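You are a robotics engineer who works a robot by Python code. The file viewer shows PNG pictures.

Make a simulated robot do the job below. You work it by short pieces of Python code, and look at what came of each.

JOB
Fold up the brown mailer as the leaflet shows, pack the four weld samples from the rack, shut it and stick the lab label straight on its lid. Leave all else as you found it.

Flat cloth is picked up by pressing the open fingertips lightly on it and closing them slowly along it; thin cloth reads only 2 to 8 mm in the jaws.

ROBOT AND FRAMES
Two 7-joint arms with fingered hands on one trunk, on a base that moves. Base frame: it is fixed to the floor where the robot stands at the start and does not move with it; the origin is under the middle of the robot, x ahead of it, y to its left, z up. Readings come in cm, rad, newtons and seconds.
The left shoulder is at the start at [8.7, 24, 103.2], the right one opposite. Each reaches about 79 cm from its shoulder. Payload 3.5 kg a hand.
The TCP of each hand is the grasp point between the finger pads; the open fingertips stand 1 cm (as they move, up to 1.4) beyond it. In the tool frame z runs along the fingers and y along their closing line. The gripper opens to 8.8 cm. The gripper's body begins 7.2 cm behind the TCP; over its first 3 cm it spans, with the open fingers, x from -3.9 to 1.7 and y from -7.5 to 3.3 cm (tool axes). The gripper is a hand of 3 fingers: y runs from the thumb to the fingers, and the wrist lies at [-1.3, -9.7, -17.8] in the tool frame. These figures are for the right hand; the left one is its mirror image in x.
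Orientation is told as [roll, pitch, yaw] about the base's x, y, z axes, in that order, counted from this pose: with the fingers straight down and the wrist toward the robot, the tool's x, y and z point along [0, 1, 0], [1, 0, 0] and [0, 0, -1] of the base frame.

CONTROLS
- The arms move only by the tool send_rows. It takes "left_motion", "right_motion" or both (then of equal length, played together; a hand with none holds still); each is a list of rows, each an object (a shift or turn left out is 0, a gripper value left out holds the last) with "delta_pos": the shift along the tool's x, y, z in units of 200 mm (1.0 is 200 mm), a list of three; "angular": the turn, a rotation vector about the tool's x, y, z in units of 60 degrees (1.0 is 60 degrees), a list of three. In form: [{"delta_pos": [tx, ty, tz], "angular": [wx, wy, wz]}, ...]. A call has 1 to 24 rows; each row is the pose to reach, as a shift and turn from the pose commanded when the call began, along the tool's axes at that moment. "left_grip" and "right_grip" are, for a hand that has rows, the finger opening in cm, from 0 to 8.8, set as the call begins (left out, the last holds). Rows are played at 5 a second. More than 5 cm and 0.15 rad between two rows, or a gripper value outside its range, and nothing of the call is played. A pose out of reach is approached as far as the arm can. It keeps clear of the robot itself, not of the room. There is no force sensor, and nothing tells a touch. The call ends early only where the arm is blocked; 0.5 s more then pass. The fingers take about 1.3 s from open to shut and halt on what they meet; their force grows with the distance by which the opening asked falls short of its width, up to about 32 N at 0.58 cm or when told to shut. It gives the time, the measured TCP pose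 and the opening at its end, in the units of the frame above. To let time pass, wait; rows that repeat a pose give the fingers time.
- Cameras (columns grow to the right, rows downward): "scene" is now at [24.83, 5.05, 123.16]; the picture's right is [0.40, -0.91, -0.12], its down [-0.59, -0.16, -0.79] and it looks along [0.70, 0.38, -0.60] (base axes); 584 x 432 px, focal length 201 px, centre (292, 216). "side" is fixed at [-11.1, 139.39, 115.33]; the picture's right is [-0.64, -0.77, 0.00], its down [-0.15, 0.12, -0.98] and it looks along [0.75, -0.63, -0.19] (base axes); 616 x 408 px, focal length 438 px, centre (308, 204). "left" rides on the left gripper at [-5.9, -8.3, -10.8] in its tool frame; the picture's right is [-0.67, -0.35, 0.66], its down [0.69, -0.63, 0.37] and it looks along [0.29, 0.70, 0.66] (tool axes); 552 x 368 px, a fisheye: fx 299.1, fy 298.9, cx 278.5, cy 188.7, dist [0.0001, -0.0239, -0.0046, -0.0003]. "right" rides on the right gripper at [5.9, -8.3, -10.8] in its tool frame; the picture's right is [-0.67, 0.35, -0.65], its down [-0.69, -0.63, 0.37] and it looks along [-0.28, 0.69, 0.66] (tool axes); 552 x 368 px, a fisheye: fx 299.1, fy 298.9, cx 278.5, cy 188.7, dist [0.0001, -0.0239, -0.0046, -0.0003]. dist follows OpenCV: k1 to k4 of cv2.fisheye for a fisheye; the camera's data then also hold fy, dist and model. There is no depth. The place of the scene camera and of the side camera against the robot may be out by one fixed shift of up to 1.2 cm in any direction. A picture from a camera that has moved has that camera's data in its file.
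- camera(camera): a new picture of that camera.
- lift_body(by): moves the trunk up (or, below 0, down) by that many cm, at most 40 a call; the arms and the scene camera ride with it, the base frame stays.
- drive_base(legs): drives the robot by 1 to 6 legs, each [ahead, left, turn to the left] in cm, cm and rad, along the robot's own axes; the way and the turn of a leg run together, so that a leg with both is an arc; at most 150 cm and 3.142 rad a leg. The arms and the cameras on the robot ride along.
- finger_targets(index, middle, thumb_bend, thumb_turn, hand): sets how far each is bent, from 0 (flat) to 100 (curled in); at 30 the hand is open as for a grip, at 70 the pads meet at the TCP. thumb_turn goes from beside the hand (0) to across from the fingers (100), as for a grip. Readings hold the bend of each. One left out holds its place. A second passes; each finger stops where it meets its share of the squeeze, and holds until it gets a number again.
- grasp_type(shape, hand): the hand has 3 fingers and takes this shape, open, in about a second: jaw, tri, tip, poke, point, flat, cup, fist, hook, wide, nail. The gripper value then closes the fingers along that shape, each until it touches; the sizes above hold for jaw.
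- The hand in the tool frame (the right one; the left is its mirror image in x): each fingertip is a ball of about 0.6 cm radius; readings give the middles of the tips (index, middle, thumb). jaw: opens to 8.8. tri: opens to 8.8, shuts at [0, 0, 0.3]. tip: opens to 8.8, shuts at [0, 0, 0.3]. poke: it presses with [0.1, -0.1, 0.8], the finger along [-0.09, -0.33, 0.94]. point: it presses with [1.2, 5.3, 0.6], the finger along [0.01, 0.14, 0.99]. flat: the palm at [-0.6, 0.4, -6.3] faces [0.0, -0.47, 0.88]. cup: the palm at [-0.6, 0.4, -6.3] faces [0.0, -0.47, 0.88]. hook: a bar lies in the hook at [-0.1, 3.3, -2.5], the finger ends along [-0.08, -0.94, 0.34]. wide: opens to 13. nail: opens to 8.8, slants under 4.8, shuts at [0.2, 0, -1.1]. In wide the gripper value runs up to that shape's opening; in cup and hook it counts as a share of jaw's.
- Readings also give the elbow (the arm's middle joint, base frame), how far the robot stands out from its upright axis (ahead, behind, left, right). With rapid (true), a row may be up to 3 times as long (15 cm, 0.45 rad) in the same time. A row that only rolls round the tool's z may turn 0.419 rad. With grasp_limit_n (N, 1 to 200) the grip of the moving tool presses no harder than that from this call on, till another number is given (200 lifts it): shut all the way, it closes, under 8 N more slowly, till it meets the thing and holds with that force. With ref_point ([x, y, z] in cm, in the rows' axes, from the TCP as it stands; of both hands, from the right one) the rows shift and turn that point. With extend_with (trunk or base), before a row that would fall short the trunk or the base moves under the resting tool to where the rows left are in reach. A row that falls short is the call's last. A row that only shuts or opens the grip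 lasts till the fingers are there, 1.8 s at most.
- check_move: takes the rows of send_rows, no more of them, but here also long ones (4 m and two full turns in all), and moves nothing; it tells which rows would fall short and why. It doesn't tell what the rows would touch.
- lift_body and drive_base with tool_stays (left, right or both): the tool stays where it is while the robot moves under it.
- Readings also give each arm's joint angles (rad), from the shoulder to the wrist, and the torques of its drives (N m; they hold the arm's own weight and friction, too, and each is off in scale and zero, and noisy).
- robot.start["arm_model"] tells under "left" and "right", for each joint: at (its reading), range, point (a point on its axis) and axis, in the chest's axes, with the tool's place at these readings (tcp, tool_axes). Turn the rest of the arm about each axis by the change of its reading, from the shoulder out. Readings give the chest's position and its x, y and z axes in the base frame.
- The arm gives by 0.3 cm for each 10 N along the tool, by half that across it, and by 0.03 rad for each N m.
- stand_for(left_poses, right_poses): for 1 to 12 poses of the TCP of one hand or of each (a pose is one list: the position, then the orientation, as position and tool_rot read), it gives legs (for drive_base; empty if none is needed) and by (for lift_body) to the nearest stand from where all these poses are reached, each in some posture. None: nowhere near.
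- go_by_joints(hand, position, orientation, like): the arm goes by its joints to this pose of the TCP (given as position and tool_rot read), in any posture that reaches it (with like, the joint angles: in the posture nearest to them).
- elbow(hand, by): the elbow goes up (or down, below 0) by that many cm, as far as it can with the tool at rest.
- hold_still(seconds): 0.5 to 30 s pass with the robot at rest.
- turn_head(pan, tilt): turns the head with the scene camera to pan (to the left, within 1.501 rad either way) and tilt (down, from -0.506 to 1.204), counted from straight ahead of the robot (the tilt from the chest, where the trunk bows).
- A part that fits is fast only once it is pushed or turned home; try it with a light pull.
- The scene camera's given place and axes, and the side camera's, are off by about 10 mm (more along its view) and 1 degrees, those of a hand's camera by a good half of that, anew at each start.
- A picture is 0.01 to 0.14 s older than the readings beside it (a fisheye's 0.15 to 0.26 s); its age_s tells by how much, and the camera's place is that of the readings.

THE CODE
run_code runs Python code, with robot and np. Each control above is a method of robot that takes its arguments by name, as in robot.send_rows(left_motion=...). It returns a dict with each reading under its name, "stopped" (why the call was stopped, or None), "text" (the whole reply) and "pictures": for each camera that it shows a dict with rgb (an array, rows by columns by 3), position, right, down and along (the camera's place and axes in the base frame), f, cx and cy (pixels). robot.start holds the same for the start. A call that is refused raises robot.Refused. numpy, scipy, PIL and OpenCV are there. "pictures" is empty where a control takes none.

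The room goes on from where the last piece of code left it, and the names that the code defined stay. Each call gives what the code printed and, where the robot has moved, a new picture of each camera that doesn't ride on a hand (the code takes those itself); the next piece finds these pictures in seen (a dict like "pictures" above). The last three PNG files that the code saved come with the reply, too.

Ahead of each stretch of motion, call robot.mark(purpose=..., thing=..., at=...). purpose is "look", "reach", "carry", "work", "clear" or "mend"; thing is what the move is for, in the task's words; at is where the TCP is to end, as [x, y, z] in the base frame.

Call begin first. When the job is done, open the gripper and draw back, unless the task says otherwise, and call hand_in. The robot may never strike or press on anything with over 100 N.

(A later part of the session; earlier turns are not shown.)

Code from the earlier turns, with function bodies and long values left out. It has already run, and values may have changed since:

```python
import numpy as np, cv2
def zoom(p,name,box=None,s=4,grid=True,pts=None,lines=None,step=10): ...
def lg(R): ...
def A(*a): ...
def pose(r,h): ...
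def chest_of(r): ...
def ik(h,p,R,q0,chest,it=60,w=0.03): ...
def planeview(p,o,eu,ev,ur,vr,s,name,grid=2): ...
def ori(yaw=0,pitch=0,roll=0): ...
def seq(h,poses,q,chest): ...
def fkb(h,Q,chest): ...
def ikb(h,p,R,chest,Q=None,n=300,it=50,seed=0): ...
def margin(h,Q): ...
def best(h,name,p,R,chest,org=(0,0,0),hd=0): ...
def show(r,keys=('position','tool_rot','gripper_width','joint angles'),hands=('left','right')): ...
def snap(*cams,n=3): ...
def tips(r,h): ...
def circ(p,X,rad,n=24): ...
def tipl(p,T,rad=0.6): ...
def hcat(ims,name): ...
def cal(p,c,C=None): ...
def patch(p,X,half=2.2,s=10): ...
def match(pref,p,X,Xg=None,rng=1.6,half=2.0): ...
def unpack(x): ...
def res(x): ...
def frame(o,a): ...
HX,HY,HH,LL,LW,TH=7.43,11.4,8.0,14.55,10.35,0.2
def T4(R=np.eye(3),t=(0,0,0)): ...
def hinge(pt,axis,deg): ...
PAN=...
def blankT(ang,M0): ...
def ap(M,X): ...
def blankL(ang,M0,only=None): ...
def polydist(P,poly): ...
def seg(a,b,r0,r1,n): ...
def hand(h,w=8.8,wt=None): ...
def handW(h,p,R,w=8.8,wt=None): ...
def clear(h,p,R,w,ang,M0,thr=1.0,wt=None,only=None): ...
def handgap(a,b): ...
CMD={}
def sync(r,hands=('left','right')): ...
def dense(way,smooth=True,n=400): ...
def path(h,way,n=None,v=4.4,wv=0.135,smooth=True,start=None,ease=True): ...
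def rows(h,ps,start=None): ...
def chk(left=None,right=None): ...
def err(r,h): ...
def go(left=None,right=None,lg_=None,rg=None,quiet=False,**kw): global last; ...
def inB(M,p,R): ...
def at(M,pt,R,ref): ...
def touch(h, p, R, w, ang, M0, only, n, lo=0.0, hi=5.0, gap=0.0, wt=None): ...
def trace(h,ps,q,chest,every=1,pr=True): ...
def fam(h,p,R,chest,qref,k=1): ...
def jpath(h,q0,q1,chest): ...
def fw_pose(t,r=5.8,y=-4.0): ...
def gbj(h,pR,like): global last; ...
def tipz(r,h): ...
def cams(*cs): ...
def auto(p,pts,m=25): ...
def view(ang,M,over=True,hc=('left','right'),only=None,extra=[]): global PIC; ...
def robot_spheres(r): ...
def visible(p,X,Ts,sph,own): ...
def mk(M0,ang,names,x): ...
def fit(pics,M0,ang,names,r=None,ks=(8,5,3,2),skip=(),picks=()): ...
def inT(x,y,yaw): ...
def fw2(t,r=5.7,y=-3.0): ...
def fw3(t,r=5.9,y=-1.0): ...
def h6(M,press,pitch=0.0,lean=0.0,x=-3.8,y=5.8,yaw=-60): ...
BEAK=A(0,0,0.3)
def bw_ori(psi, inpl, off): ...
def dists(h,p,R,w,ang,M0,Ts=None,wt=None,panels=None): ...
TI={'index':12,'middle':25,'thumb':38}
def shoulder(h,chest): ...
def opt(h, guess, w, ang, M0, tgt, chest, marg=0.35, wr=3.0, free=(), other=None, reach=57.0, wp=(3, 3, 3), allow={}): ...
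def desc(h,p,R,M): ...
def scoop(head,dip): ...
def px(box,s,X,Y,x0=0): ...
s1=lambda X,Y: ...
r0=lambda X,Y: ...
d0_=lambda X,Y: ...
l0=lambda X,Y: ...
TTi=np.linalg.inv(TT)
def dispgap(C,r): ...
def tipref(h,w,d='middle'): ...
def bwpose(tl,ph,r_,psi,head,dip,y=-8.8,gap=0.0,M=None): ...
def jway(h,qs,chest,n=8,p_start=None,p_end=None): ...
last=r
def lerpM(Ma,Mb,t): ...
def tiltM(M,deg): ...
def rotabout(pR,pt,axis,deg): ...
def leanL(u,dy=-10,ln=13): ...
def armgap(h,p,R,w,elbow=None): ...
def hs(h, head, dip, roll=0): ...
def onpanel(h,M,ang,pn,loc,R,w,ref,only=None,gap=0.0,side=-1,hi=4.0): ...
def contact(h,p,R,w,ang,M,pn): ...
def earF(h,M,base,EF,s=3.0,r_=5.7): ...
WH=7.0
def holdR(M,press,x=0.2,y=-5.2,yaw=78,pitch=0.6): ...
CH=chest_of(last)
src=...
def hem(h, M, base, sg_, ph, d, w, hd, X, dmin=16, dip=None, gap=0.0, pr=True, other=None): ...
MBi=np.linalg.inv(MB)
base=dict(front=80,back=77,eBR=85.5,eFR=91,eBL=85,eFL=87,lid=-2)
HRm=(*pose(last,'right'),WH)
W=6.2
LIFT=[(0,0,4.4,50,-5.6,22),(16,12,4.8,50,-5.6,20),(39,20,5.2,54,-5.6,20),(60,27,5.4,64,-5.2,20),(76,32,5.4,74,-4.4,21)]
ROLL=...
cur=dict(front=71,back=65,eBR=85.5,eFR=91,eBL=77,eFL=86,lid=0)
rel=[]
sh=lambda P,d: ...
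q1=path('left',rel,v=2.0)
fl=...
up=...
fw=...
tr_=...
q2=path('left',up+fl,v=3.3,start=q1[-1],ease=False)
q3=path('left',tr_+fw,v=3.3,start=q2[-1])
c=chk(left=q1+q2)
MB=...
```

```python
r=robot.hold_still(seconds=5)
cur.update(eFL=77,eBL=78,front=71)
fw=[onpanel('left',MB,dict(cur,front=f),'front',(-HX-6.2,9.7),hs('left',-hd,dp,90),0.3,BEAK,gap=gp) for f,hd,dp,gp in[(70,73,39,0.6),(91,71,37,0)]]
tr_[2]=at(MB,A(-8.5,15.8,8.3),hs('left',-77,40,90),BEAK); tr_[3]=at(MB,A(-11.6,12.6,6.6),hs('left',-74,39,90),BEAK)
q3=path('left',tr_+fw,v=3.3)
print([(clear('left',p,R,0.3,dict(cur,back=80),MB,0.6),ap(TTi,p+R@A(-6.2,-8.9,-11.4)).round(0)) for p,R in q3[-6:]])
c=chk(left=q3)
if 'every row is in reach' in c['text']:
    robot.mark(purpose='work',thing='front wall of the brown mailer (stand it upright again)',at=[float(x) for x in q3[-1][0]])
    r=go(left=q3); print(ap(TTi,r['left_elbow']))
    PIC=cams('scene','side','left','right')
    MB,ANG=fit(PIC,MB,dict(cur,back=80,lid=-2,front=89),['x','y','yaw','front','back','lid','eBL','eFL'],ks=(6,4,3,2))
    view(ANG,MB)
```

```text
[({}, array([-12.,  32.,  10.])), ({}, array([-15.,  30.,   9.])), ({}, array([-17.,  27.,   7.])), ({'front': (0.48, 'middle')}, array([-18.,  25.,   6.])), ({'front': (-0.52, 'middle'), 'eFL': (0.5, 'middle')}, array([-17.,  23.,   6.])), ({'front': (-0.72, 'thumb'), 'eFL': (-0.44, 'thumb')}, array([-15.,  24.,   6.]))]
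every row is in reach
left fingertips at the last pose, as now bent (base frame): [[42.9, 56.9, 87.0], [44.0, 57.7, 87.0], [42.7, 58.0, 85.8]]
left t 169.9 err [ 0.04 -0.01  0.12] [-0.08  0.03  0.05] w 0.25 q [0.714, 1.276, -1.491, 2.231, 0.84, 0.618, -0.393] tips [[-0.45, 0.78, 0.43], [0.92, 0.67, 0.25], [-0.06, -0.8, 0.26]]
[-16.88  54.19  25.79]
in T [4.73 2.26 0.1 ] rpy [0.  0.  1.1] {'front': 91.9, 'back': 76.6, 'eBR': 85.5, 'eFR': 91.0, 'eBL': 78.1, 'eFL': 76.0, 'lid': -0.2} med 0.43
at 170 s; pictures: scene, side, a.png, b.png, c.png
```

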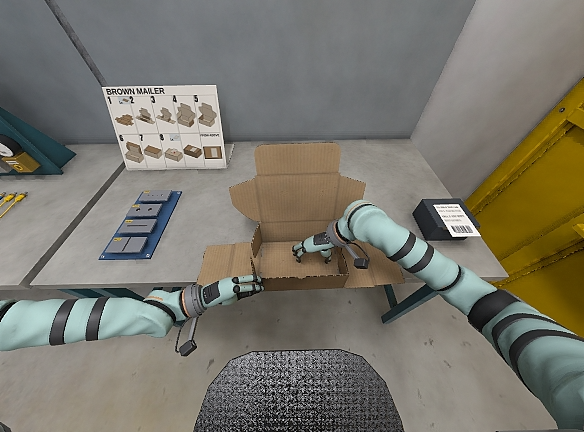

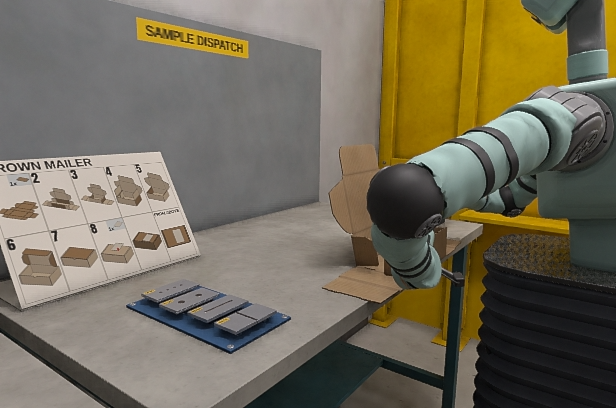

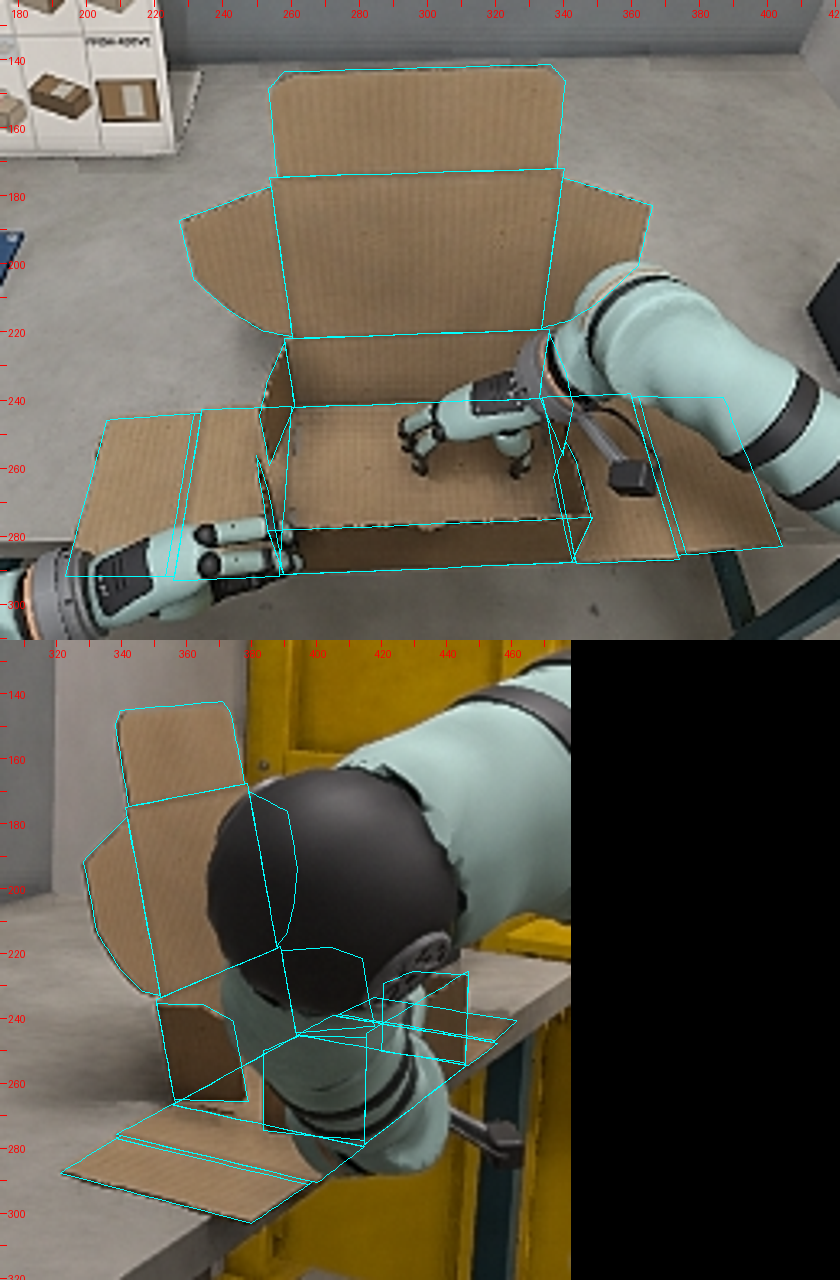

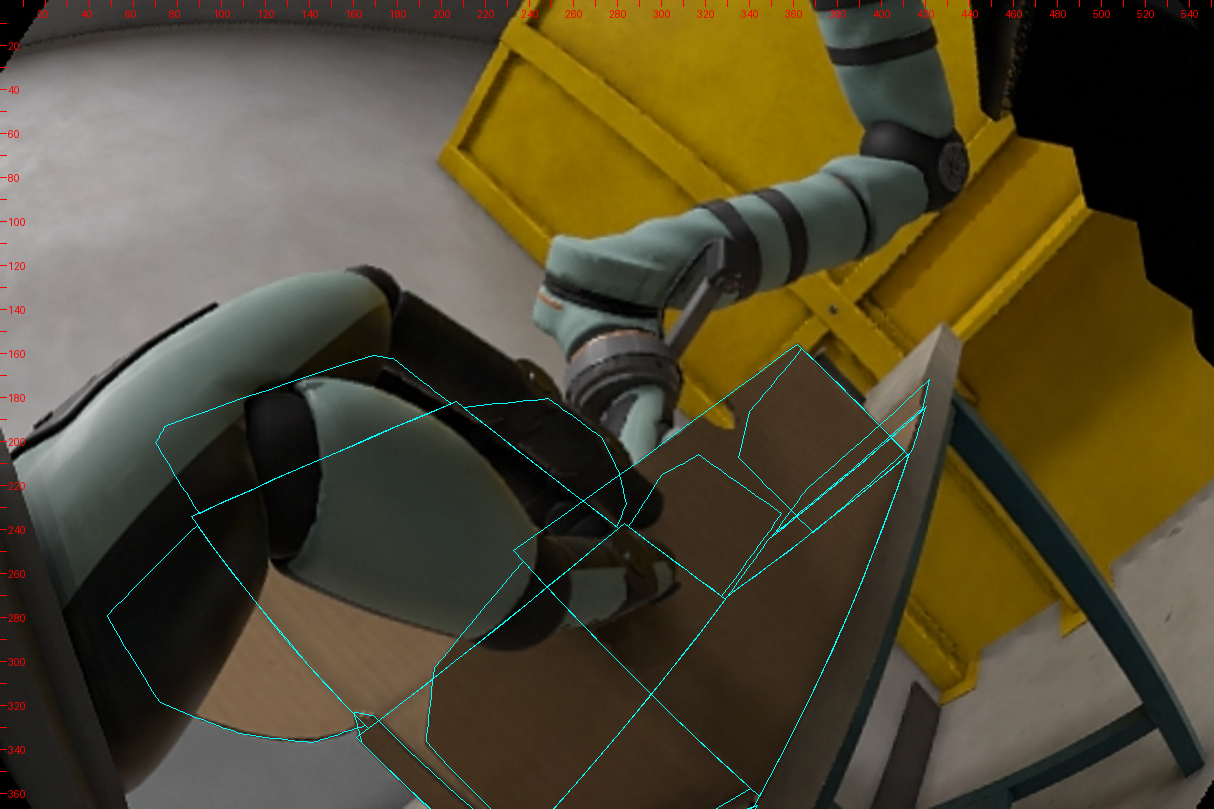

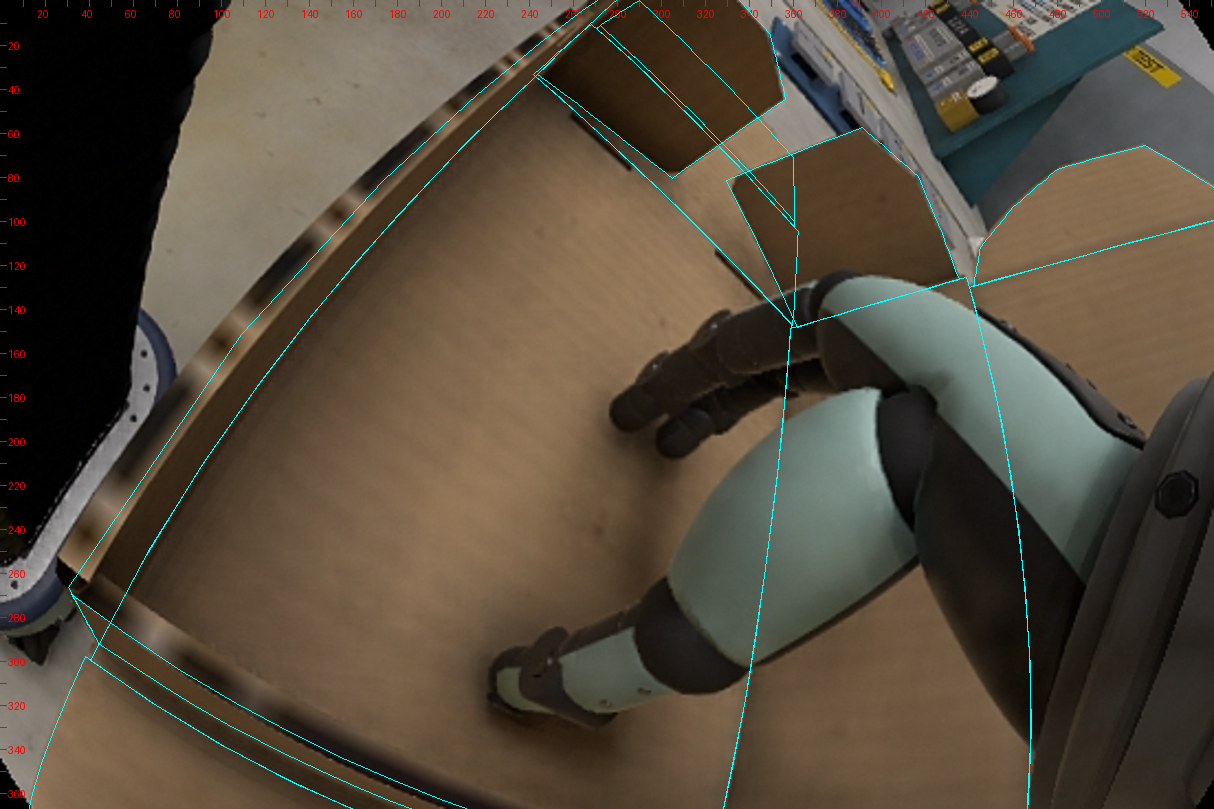

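```python
MBi=np.linalg.inv(MB); base=dict(front=80,back=76.6,eBR=85.5,eFR=91,eBL=78,eFL=77,lid=0); W=6.2
LIFT=[(0,0,4.4,50,-5.9,11,0.5),(16,12,4.8,50,-5.8,15,0),(39,20,5.2,54,-5.6,19,0),(60,27,5.4,64,-5.2,20,0),(76,32,5.4,74,-4.4,21,0)]
wl=[hem('left',MB,base,s_,ph,d,W,hd,X,dip=dp,gap=g,other=HRm) for s_,ph,d,hd,X,dp,g in LIFT]
fr=(tipref('left',W)+tipref('left',W,'index'))/2
print('tips',[ap(MBi,p+R@fr).round(1) for p,R in wl])
ap_=[sh(CMD['left'],(-2.2,1.6,-0.4)),at(MB,A(-11.5,18,3.6),hs('left',-61,25,90),fr),at(MB,A(-10.2,24.5,-1.2),hs('left',-52,13,90),fr),sh(wl[0],(-2.4,1.2,-0.3)),wl[0]]
q4=path('left',ap_,v=3.4)
for i,(p,R) in enumerate(q4): print('  ',ap(MBi,p+R@fr).round(1),clear('left',p,R,min(W,1.5*(i+1)),base,MB,1.0),'wr',ap(TTi,p+R@A(1.3,-9.7,-17.8)).round(0),'cam',ap(TTi,p+R@A(-6.2,-8.9,-11.4)).round(0))
ROLL=[(87,42,5.4,W,78,-3.8),(87,62,5.4,W,80,-3.5)]
wr_=[hem('left',MB,dict(base,eBL=86,eFL=86),s_,ph,d,w,hd,X,other=HRm) for s_,ph,d,w,hd,X in ROLL]
q5=path('left',wl[1:]+wr_,v=2.0,wv=0.11,start=q4[-1]); print(len(q5))
for p,R in q5: print('  ',ap(MBi,p+R@fr).round(1),{k:v for k,v in clear('left',p,R,W,base,MB,1.5).items() if k in('table','front','dL','back')})
qs=trace('left',q4+q5,np.array(last['left_joint angles']),CH,every=3)
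c=chk(left=q4+q5[:24-len(q4)])
```

```text
(0, 0, 4.4, 6.2) dip 11 thumb gap 9.04 at 14.1 tcp [-6.8 25.3 -6. ] {'iL': (0.5, 'middle'), 'table': (0.5, 'middle')} (23.8, 'index', 'index')
(16, 12, 4.8, 6.2) dip 15 thumb gap 6.33 at 13.0 tcp [-6.9 25.4  0.5] {'iL': (0.0, 'index')} (23.6, 'index', 'middle')
(39, 20, 5.2, 6.2) dip 19 thumb gap 4.97 at 11.0 tcp [-6.8 22.8  6.2] {'iL': (-0.0, 'index')} (21.5, 'index', 'middle')
(60, 27, 5.4, 6.2) dip 20 thumb gap 2.99 at 9.0 tcp [-6.1 18.3  9.6] {'iL': (-0.0, 'index')} (18.2, 'index', 'index')
(76, 32, 5.4, 6.2) dip 21 thumb gap 1.15 at 7.6 tcp [-5.1 14.1 10.6] {'iL': (0.0, 'index')} (14.2, 'middle', 'palm')
tips [array([-5.9, 24.5, -2.5]), array([-5.8, 24.3,  3.9]), array([-5.6, 21.6,  9.5]), array([-5.2, 16.8, 12.9]), array([-4.4, 12.4, 13.8])]
   [-9.4  8.4  8.8] {'front': (-0.23, 'middle'), 'eFL': (0.22, 'middle')} wr [-12.  32.   9.] cam [-17.  24.   6.]
   [-11.1  11.    7.8] {} wr [-14.  35.   8.] cam [-19.  27.   5.]
   [-11.6  13.9   6.1] {} wr [-16.  37.   5.] cam [-20.  29.   2.]
   [-11.7  16.8   4.3] {} wr [-17.  39.   1.] cam [-21.  30.  -1.]
   [-11.1  19.7   2.5] {} wr [-18.  41.  -3.] cam [-21.  32.  -5.]
   [-10.6  22.4   0.5] {} wr [-18.  42.  -7.] cam [-20.  33.  -8.]
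   [-9.9 24.9 -1.7] {} wr [-18.  44. -11.] cam [-20.  34. -11.]
   [-7.3 25.3 -2.8] {} wr [-16.  44. -12.] cam [-17.  34. -13.]
   [-5.9 24.5 -2.5] {'iL': (0.5, 'middle'), 'table': (0.5, 'middle')} wr [-14.  43. -12.] cam [-16.  33. -12.]
(87, 42, 5.4, 6.2) dip 30 thumb gap 0.00 at 6.9 tcp [-4.5 11.  10.4] {'eFL': (0.44, 'thumb'), 'sL': (0.0, 'thumb'), 'bL': (0.57, 'thumb'), 'iL': (-0.0, 'index')} (10.6, 'middle', 'palm')
(87, 62, 5.4, 6.2) dip 45 thumb gap 0.00 at 6.8 tcp [-4.2 10.1  9.7] {'eFL': (0.43, 'thumb'), 'sL': (0.0, 'thumb'), 'bL': (0.53, 'thumb'), 'iL': (0.0, 'index')} (8.6, 'middle', 'palm')
17
   [-5.9 24.4 -1.5] {'table': (0.5, 'middle')}
   [-5.9 24.4  0.4] {'table': (0.61, 'middle')}
   [-5.8 24.4  2.4] {}
   [-5.8 24.3  4.3] {}
   [-5.7 23.7  6.2] {}
   [-5.7 22.8  7.9] {}
   [-5.6 21.6  9.5] {}
   [-5.5 20.1 10.9] {}
   [-5.4 18.5 12.1] {}
   [-5.2 16.7 12.9] {}
   [-4.9 14.8 13.5] {}
   [-4.5 12.8 13.8] {}
   [-4.1 10.7 13.7] {}
   [-3.8  8.8 13.3] {}
   [-3.6  8.  12.8] {}
   [-3.5  7.4 12.2] {}
   [-3.5  7.2 11.9] {}
    0 e 0.0 0.00 [ 0.65  1.3  -1.47  2.25  0.78  0.63 -0.38] m 0.27 elb [-18.  55.  26.] wr [-12.  32.   9.]
    3 e 0.0 0.00 [ 0.33  1.29 -1.39  1.98  0.38  1.15 -0.44] m 0.53 elb [-24.  56.  23.] wr [-17.  39.   1.]
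    6 e 0.0 0.00 [ 0.14  0.99 -1.18  1.39  0.04  1.78 -0.52] m 1.08 elb [-28.  51.  15.] wr [-18.  44. -11.]
    9 e 0.0 0.00 [ 0.15  0.92 -1.07  1.33  0.04  1.7  -0.4 ] m 1.17 elb [-27.  50.  14.] wr [-14.  43. -11.]
    12 e 0.0 0.00 [ 0.08  1.13 -0.99  1.68  0.21  1.44 -0.35] m 0.83 elb [-29.  54.  19.] wr [-15.  43.  -4.]
    15 e 0.0 0.00 [ 0.1   1.29 -0.96  1.95  0.35  1.2  -0.29] m 0.56 elb [-28.  56.  23.] wr [-14.  42.   3.]
    18 e 0.0 0.00 [ 0.25  1.31 -0.99  2.05  0.34  1.04 -0.1 ] m 0.47 elb [-25.  56.  24.] wr [-10.  39.   7.]
    21 e 0.0 0.00 [ 0.51  1.22 -1.09  2.02  0.23  0.87  0.19] m 0.49 elb [-20.  54.  23.] wr [-4. 35.  9.]
    24 e 0.0 0.00 [ 0.76  1.28 -1.23  2.15  0.23  0.46  0.51] m 0.37 elb [-16.  54.  27.] wr [-2. 32. 15.]
    25 e 0.0 0.00 [ 0.82  1.3  -1.27  2.16  0.21  0.4   0.58] m 0.35 elb [-15.  54.  28.] wr [-2. 32. 15.]
every row is in reach
left fingertips at the last pose, as now bent (base frame): [[47.2, 58.6, 90.7], [48.4, 59.2, 90.8], [47.2, 59.6, 89.6]]
at 170 s; pictures: scene, side
```

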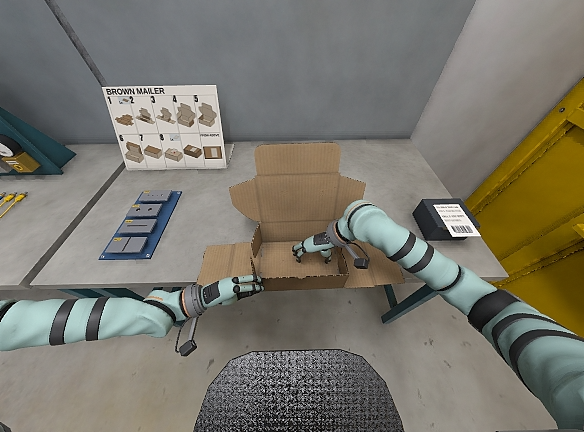

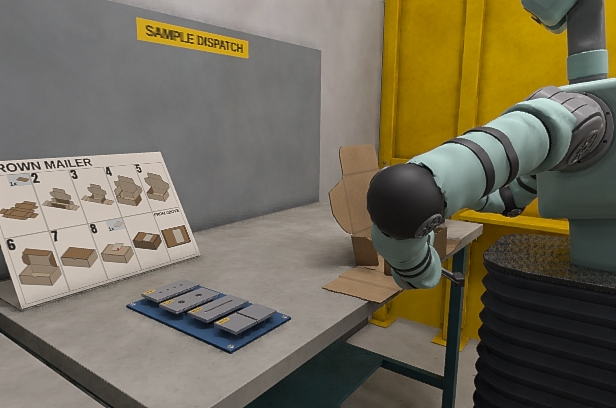

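```python
robot.mark(purpose='reach',thing='left side wall of the brown mailer',at=[float(x) for x in q4[-1][0]])
r=go(left=q4,lg_=W); print(ap(TTi,r['left_elbow']),ap(MBi,tips(r,'left')))
PIC=cams('scene','side','left','right')
MB,ANG=fit(PIC,MB,dict(base),['x','y','yaw','front','back','lid','eBL','eFL'],ks=(6,4,3,2))
view(ANG,MB)
```

```text
left t 172.1 err [ 0.07 -0.08 -0.  ] [ 0.13 -0.25 -0.15] w 6.36 q [0.346, 0.942, -1.412, 1.272, 0.164, 1.894, -0.62] tips [[-0.5, 3.76, 0.37], [1.04, 3.67, 0.25], [0.01, -3.78, 0.28]]
[-22.76  50.1   14.71] [[-6.51 24.04 -2.36]
 [-5.41 25.13 -2.42]
 [-7.06 25.55 -9.74]]
in T [4.8  2.23 0.1 ] rpy [0.   0.   1.09] {'front': 80.2, 'back': 77.3, 'eBR': 85.5, 'eFR': 91.0, 'eBL': 77.9, 'eFL': 77.8, 'lid': -1.0} med 0.45
at 172 s; pictures: scene, side, a.png, b.png, c.png
```

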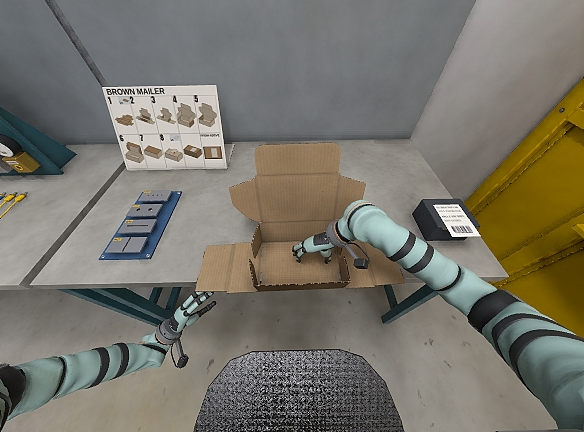

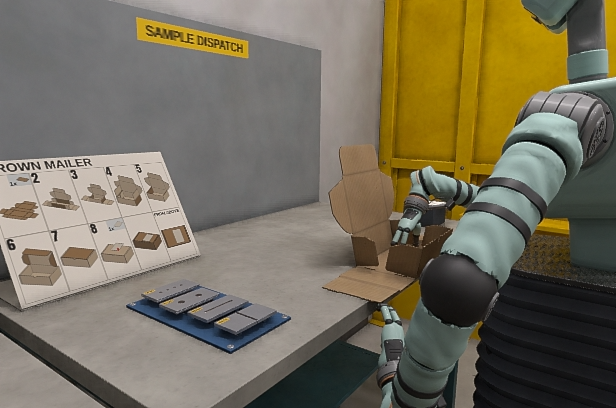

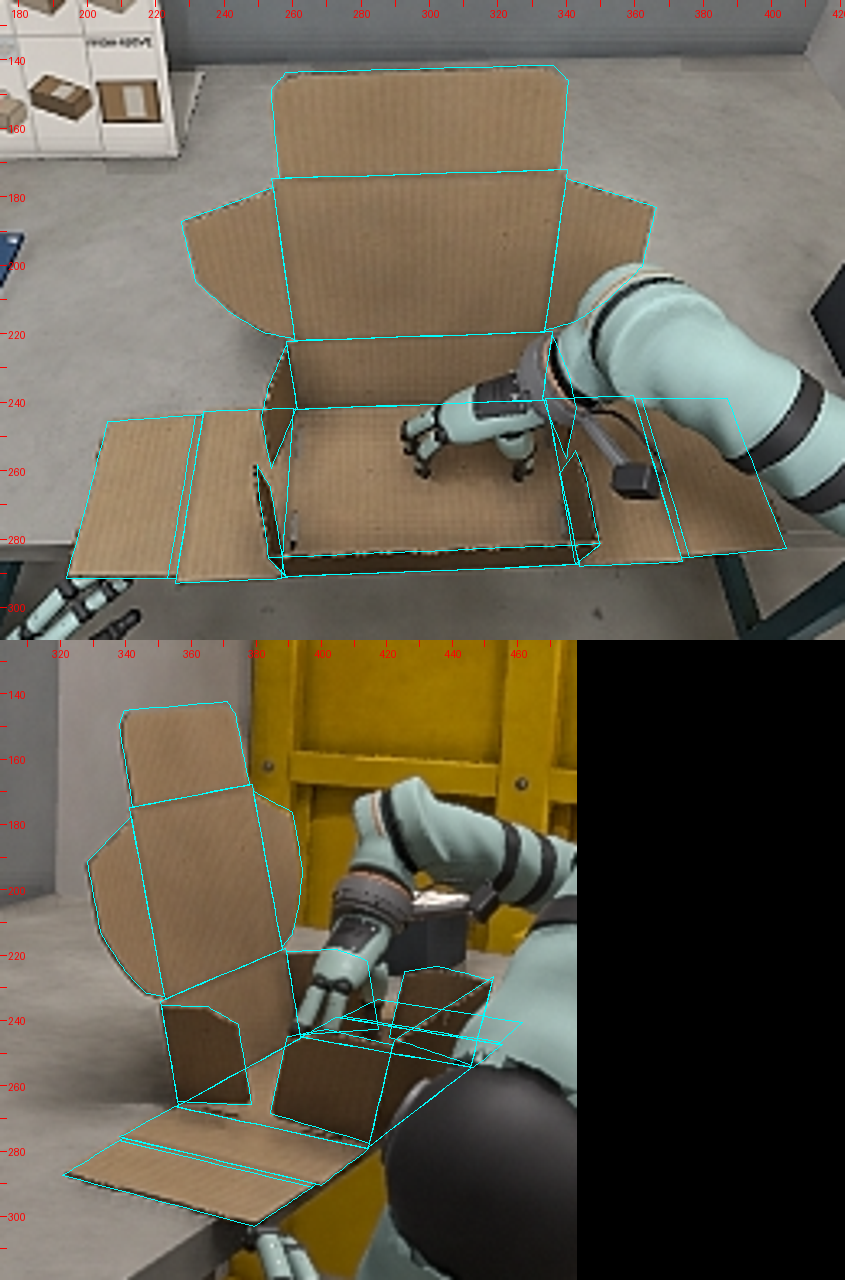

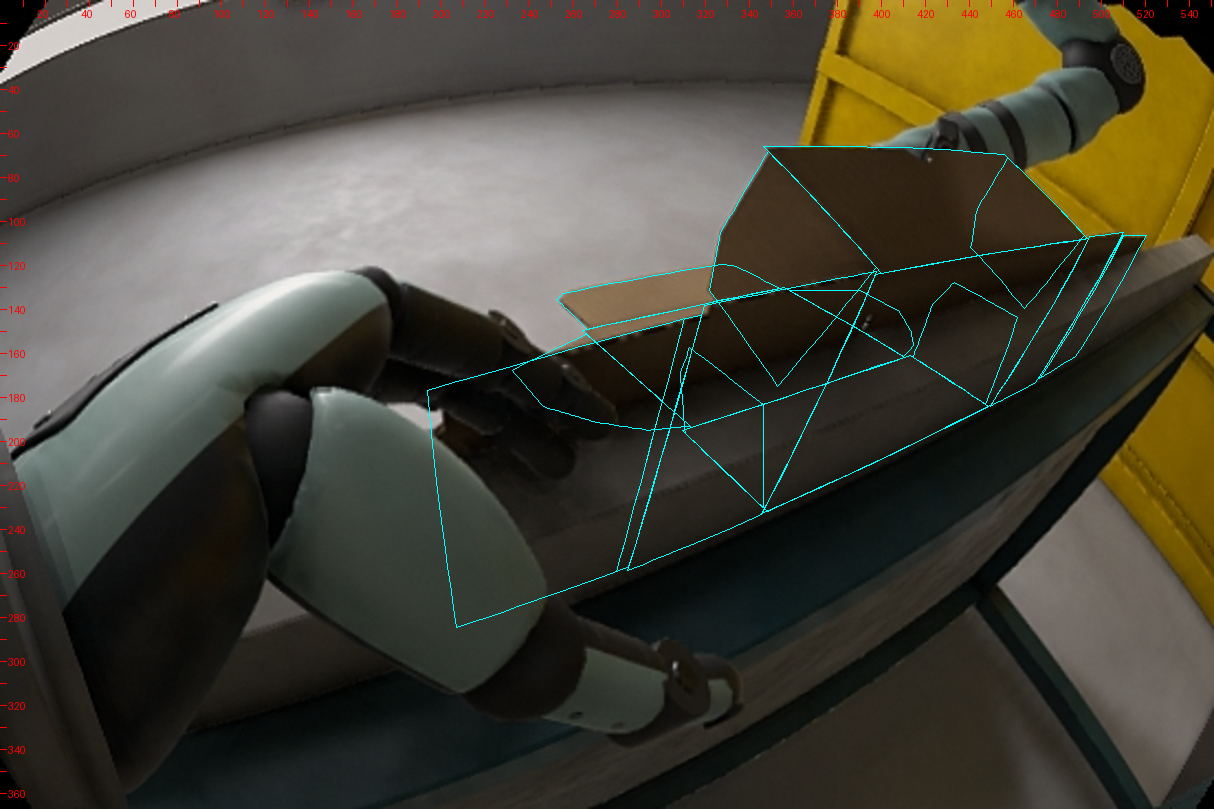

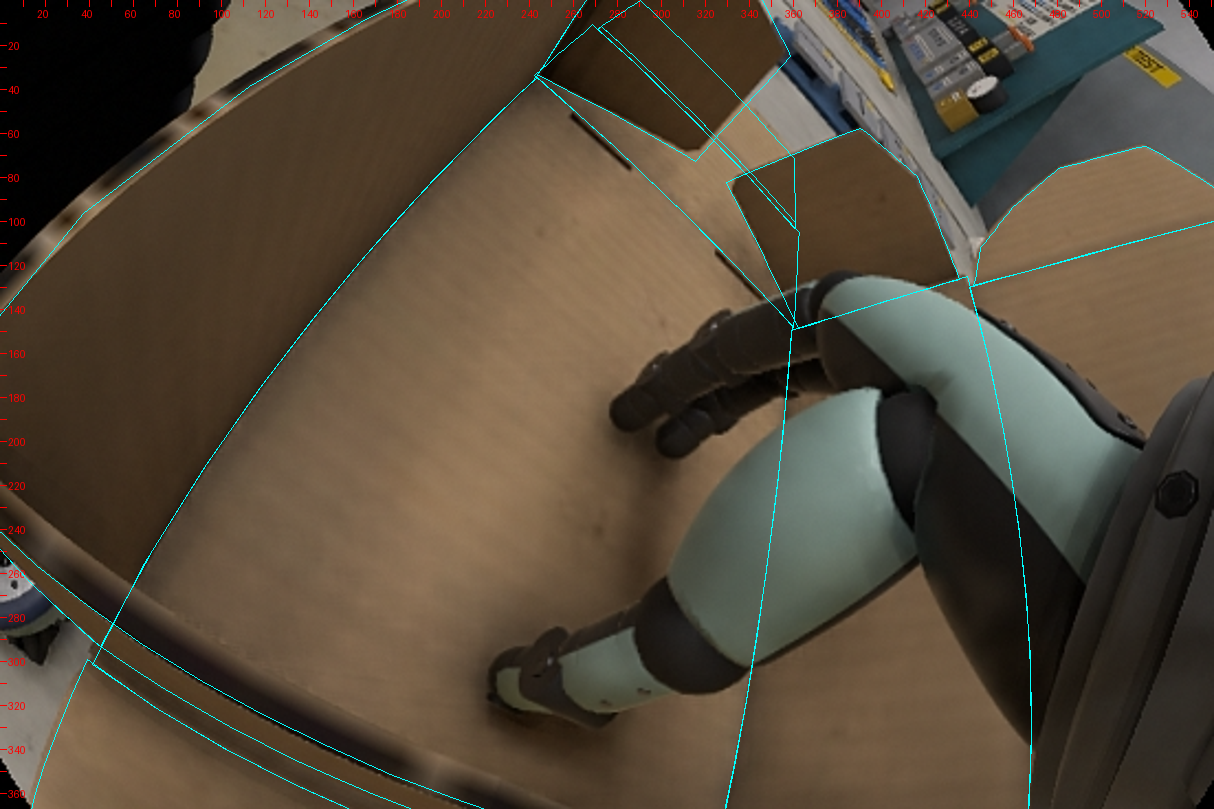

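```python
c=chk(left=q5)
if 'every row is in reach' in c['text']:
    robot.mark(purpose='work',thing='left side wall of the brown mailer',at=[float(x) for x in q5[-1][0]])
    r=go(left=q5); print(ap(TTi,r['left_elbow']),ap(MBi,tips(r,'left')),r['left_bend'],err(r,'right'),r['right_bend'])
    PIC=cams('scene','side','left','right')
    MB,ANG=fit(PIC,MB,dict(base,sL=87,bL=31,iL=31,eBL=86,eFL=86),['x','y','yaw','front','back','sL','iL','eBL','eFL'],ks=(6,4,3,2))
    view(ANG,MB)
```

```text
every row is in reach
left fingertips at the last pose, as now bent (base frame): [[48.3, 56.3, 92.3], [49.6, 57.0, 92.4], [46.5, 61.4, 87.1]]
left t 176.0 err [0.07 0.16 0.14] [ 0.12 -0.17 -0.06] w 6.21 q [1.114, 1.326, -1.63, 2.171, 0.625, 0.51, 0.145] tips [[-0.42, 3.79, 0.32], [0.96, 3.66, 0.26], [0.01, -3.78, 0.28]]
[-12.33  53.18  31.88] [[-4.01  7.35 12.33]
 [-2.68  7.72 12.28]
 [-4.5  12.72  6.99]] [41.0, 42.0, 41.0, 99.0] (array([-0.28,  0.09,  0.96]), array([1.32, 0.36, 0.2 ])) [41.0, 39.0, 40.0, 99.0]
in T [4.7  2.34 0.1 ] rpy [0.   0.   0.91] {'front': 73.1, 'back': 72.9, 'eBR': 85.5, 'eFR': 91.0, 'eBL': 106.0, 'eFL': 94.0, 'lid': 0.0, 'sL': 96.0, 'bL': 31.0, 'iL': 8.3} med 0.68
at 176 s; pictures: scene, side, a.png, b.png, c.png
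```

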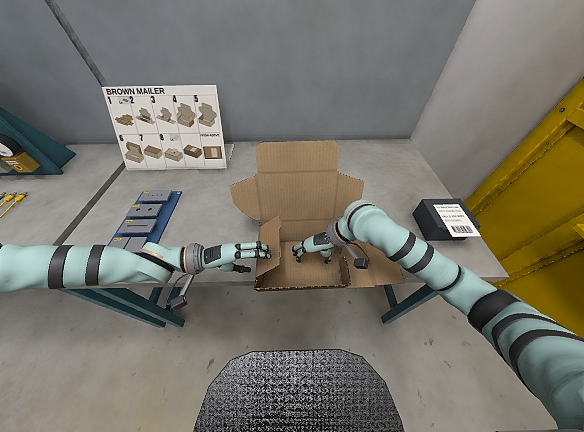

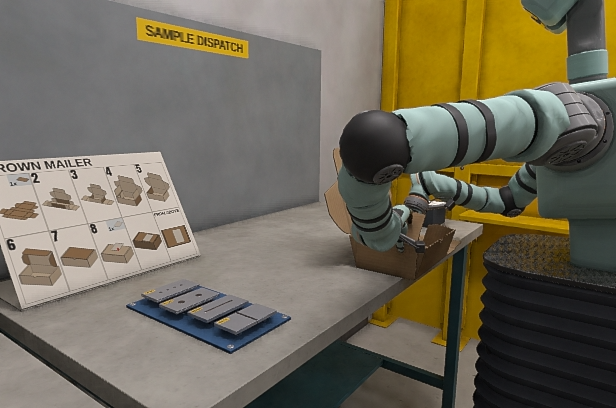

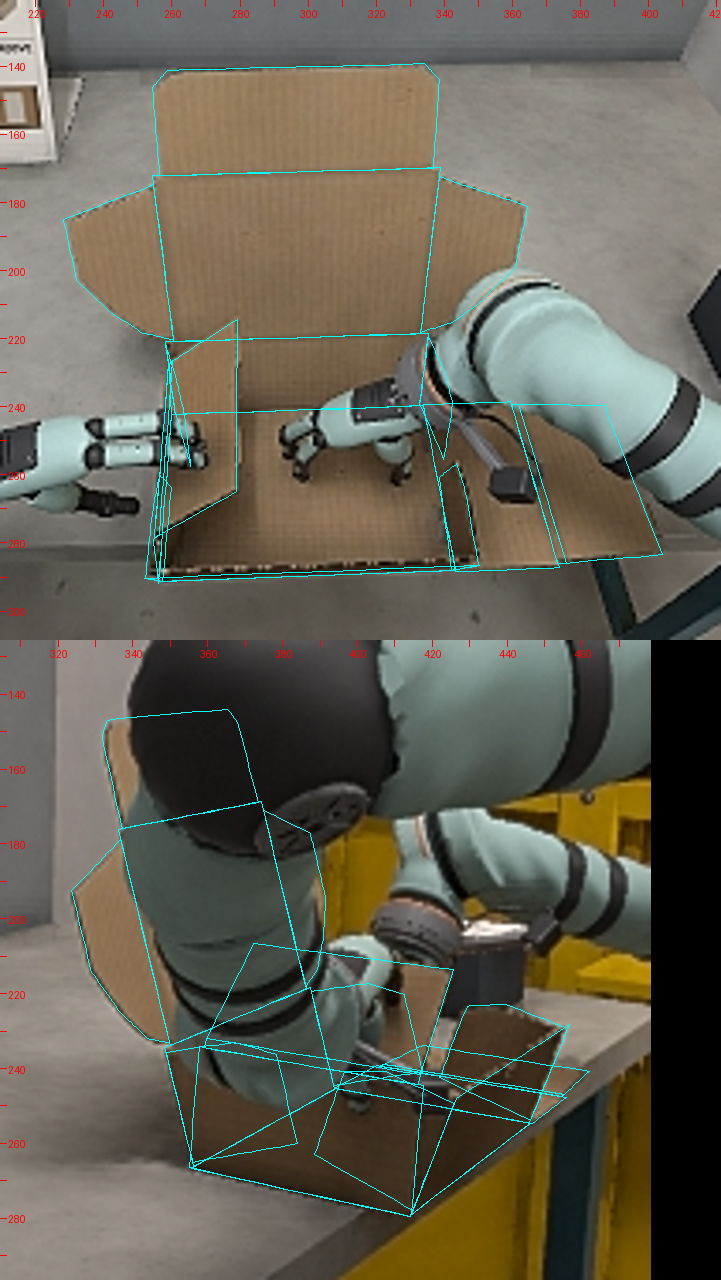

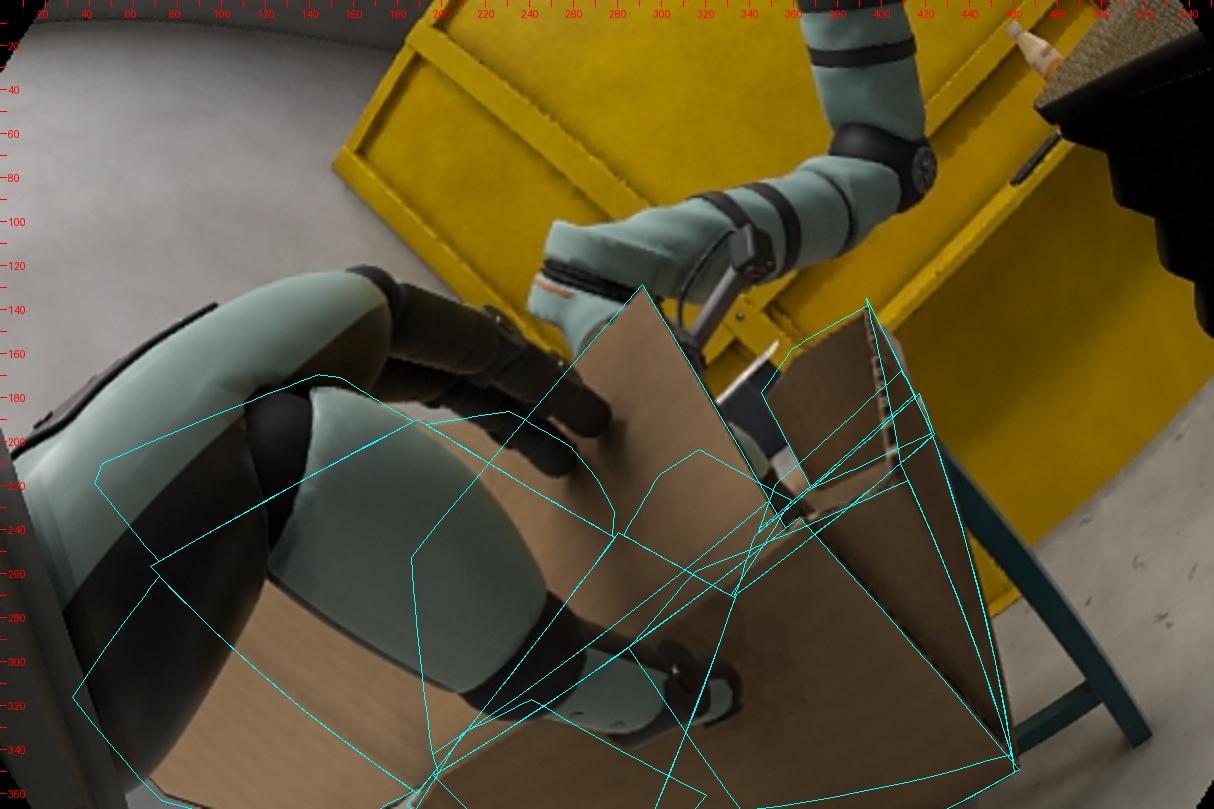

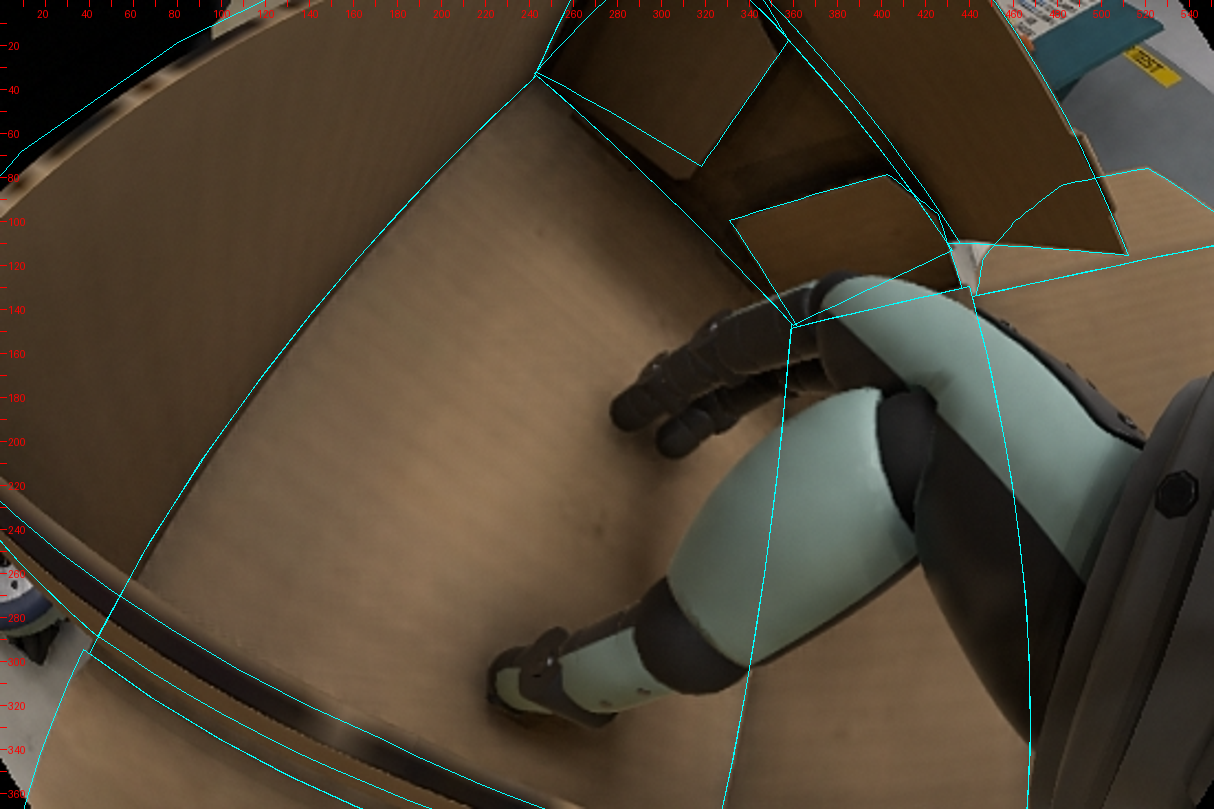

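```python
MB,ANG=fit(PIC,MB,dict(ANG,front=75,eFL=102,sL=97,bL=20,iL=19),['x','y','yaw','front','back','sL','bL','iL','eBL','eFL','lid'],ks=(4,3,2))
MBi=np.linalg.inv(MB); Ts=blankT(ANG,MB)
print('tips on iL',ap(np.linalg.inv(Ts['iL']),tips(last,'left')[:2])-A(0,20.05,0),'thumb on sL',ap(np.linalg.inv(Ts['sL']),tips(last,'left')[2])-A(0,HY,0))
def bright(p,g=0.55):
    q=dict(p); q['rgb']=(255*(np.asarray(p['rgb'])/255.)**g).astype(np.uint8); return q
ln=blankL(ANG,MB,['sL','bL','iL','eBL','eFL','front','back'])
zoom(bright(PIC['right']),'a.png',(220,0,552,170),4,lines=ln); zoom(bright(PIC['right']),'b.png',(220,0,552,170),4); zoom(bright(PIC['left']),'c.png',(160,110,480,368),4)
```

```text
in T [4.71 2.34 0.1 ] rpy [0.   0.   0.91] {'front': 73.0, 'back': 72.8, 'eBR': 85.5, 'eFR': 91.0, 'eBL': 106.1, 'eFL': 111.8, 'lid': 0.1, 'sL': 96.6, 'bL': 20.0, 'iL': 19.2} med 0.6
tips on iL [[-4.02  4.75 -0.68]
 [-2.68  4.45 -0.91]] thumb on sL [-4.52  6.81 -2.02]
at 176 s; pictures: a.png, b.png, c.png
```

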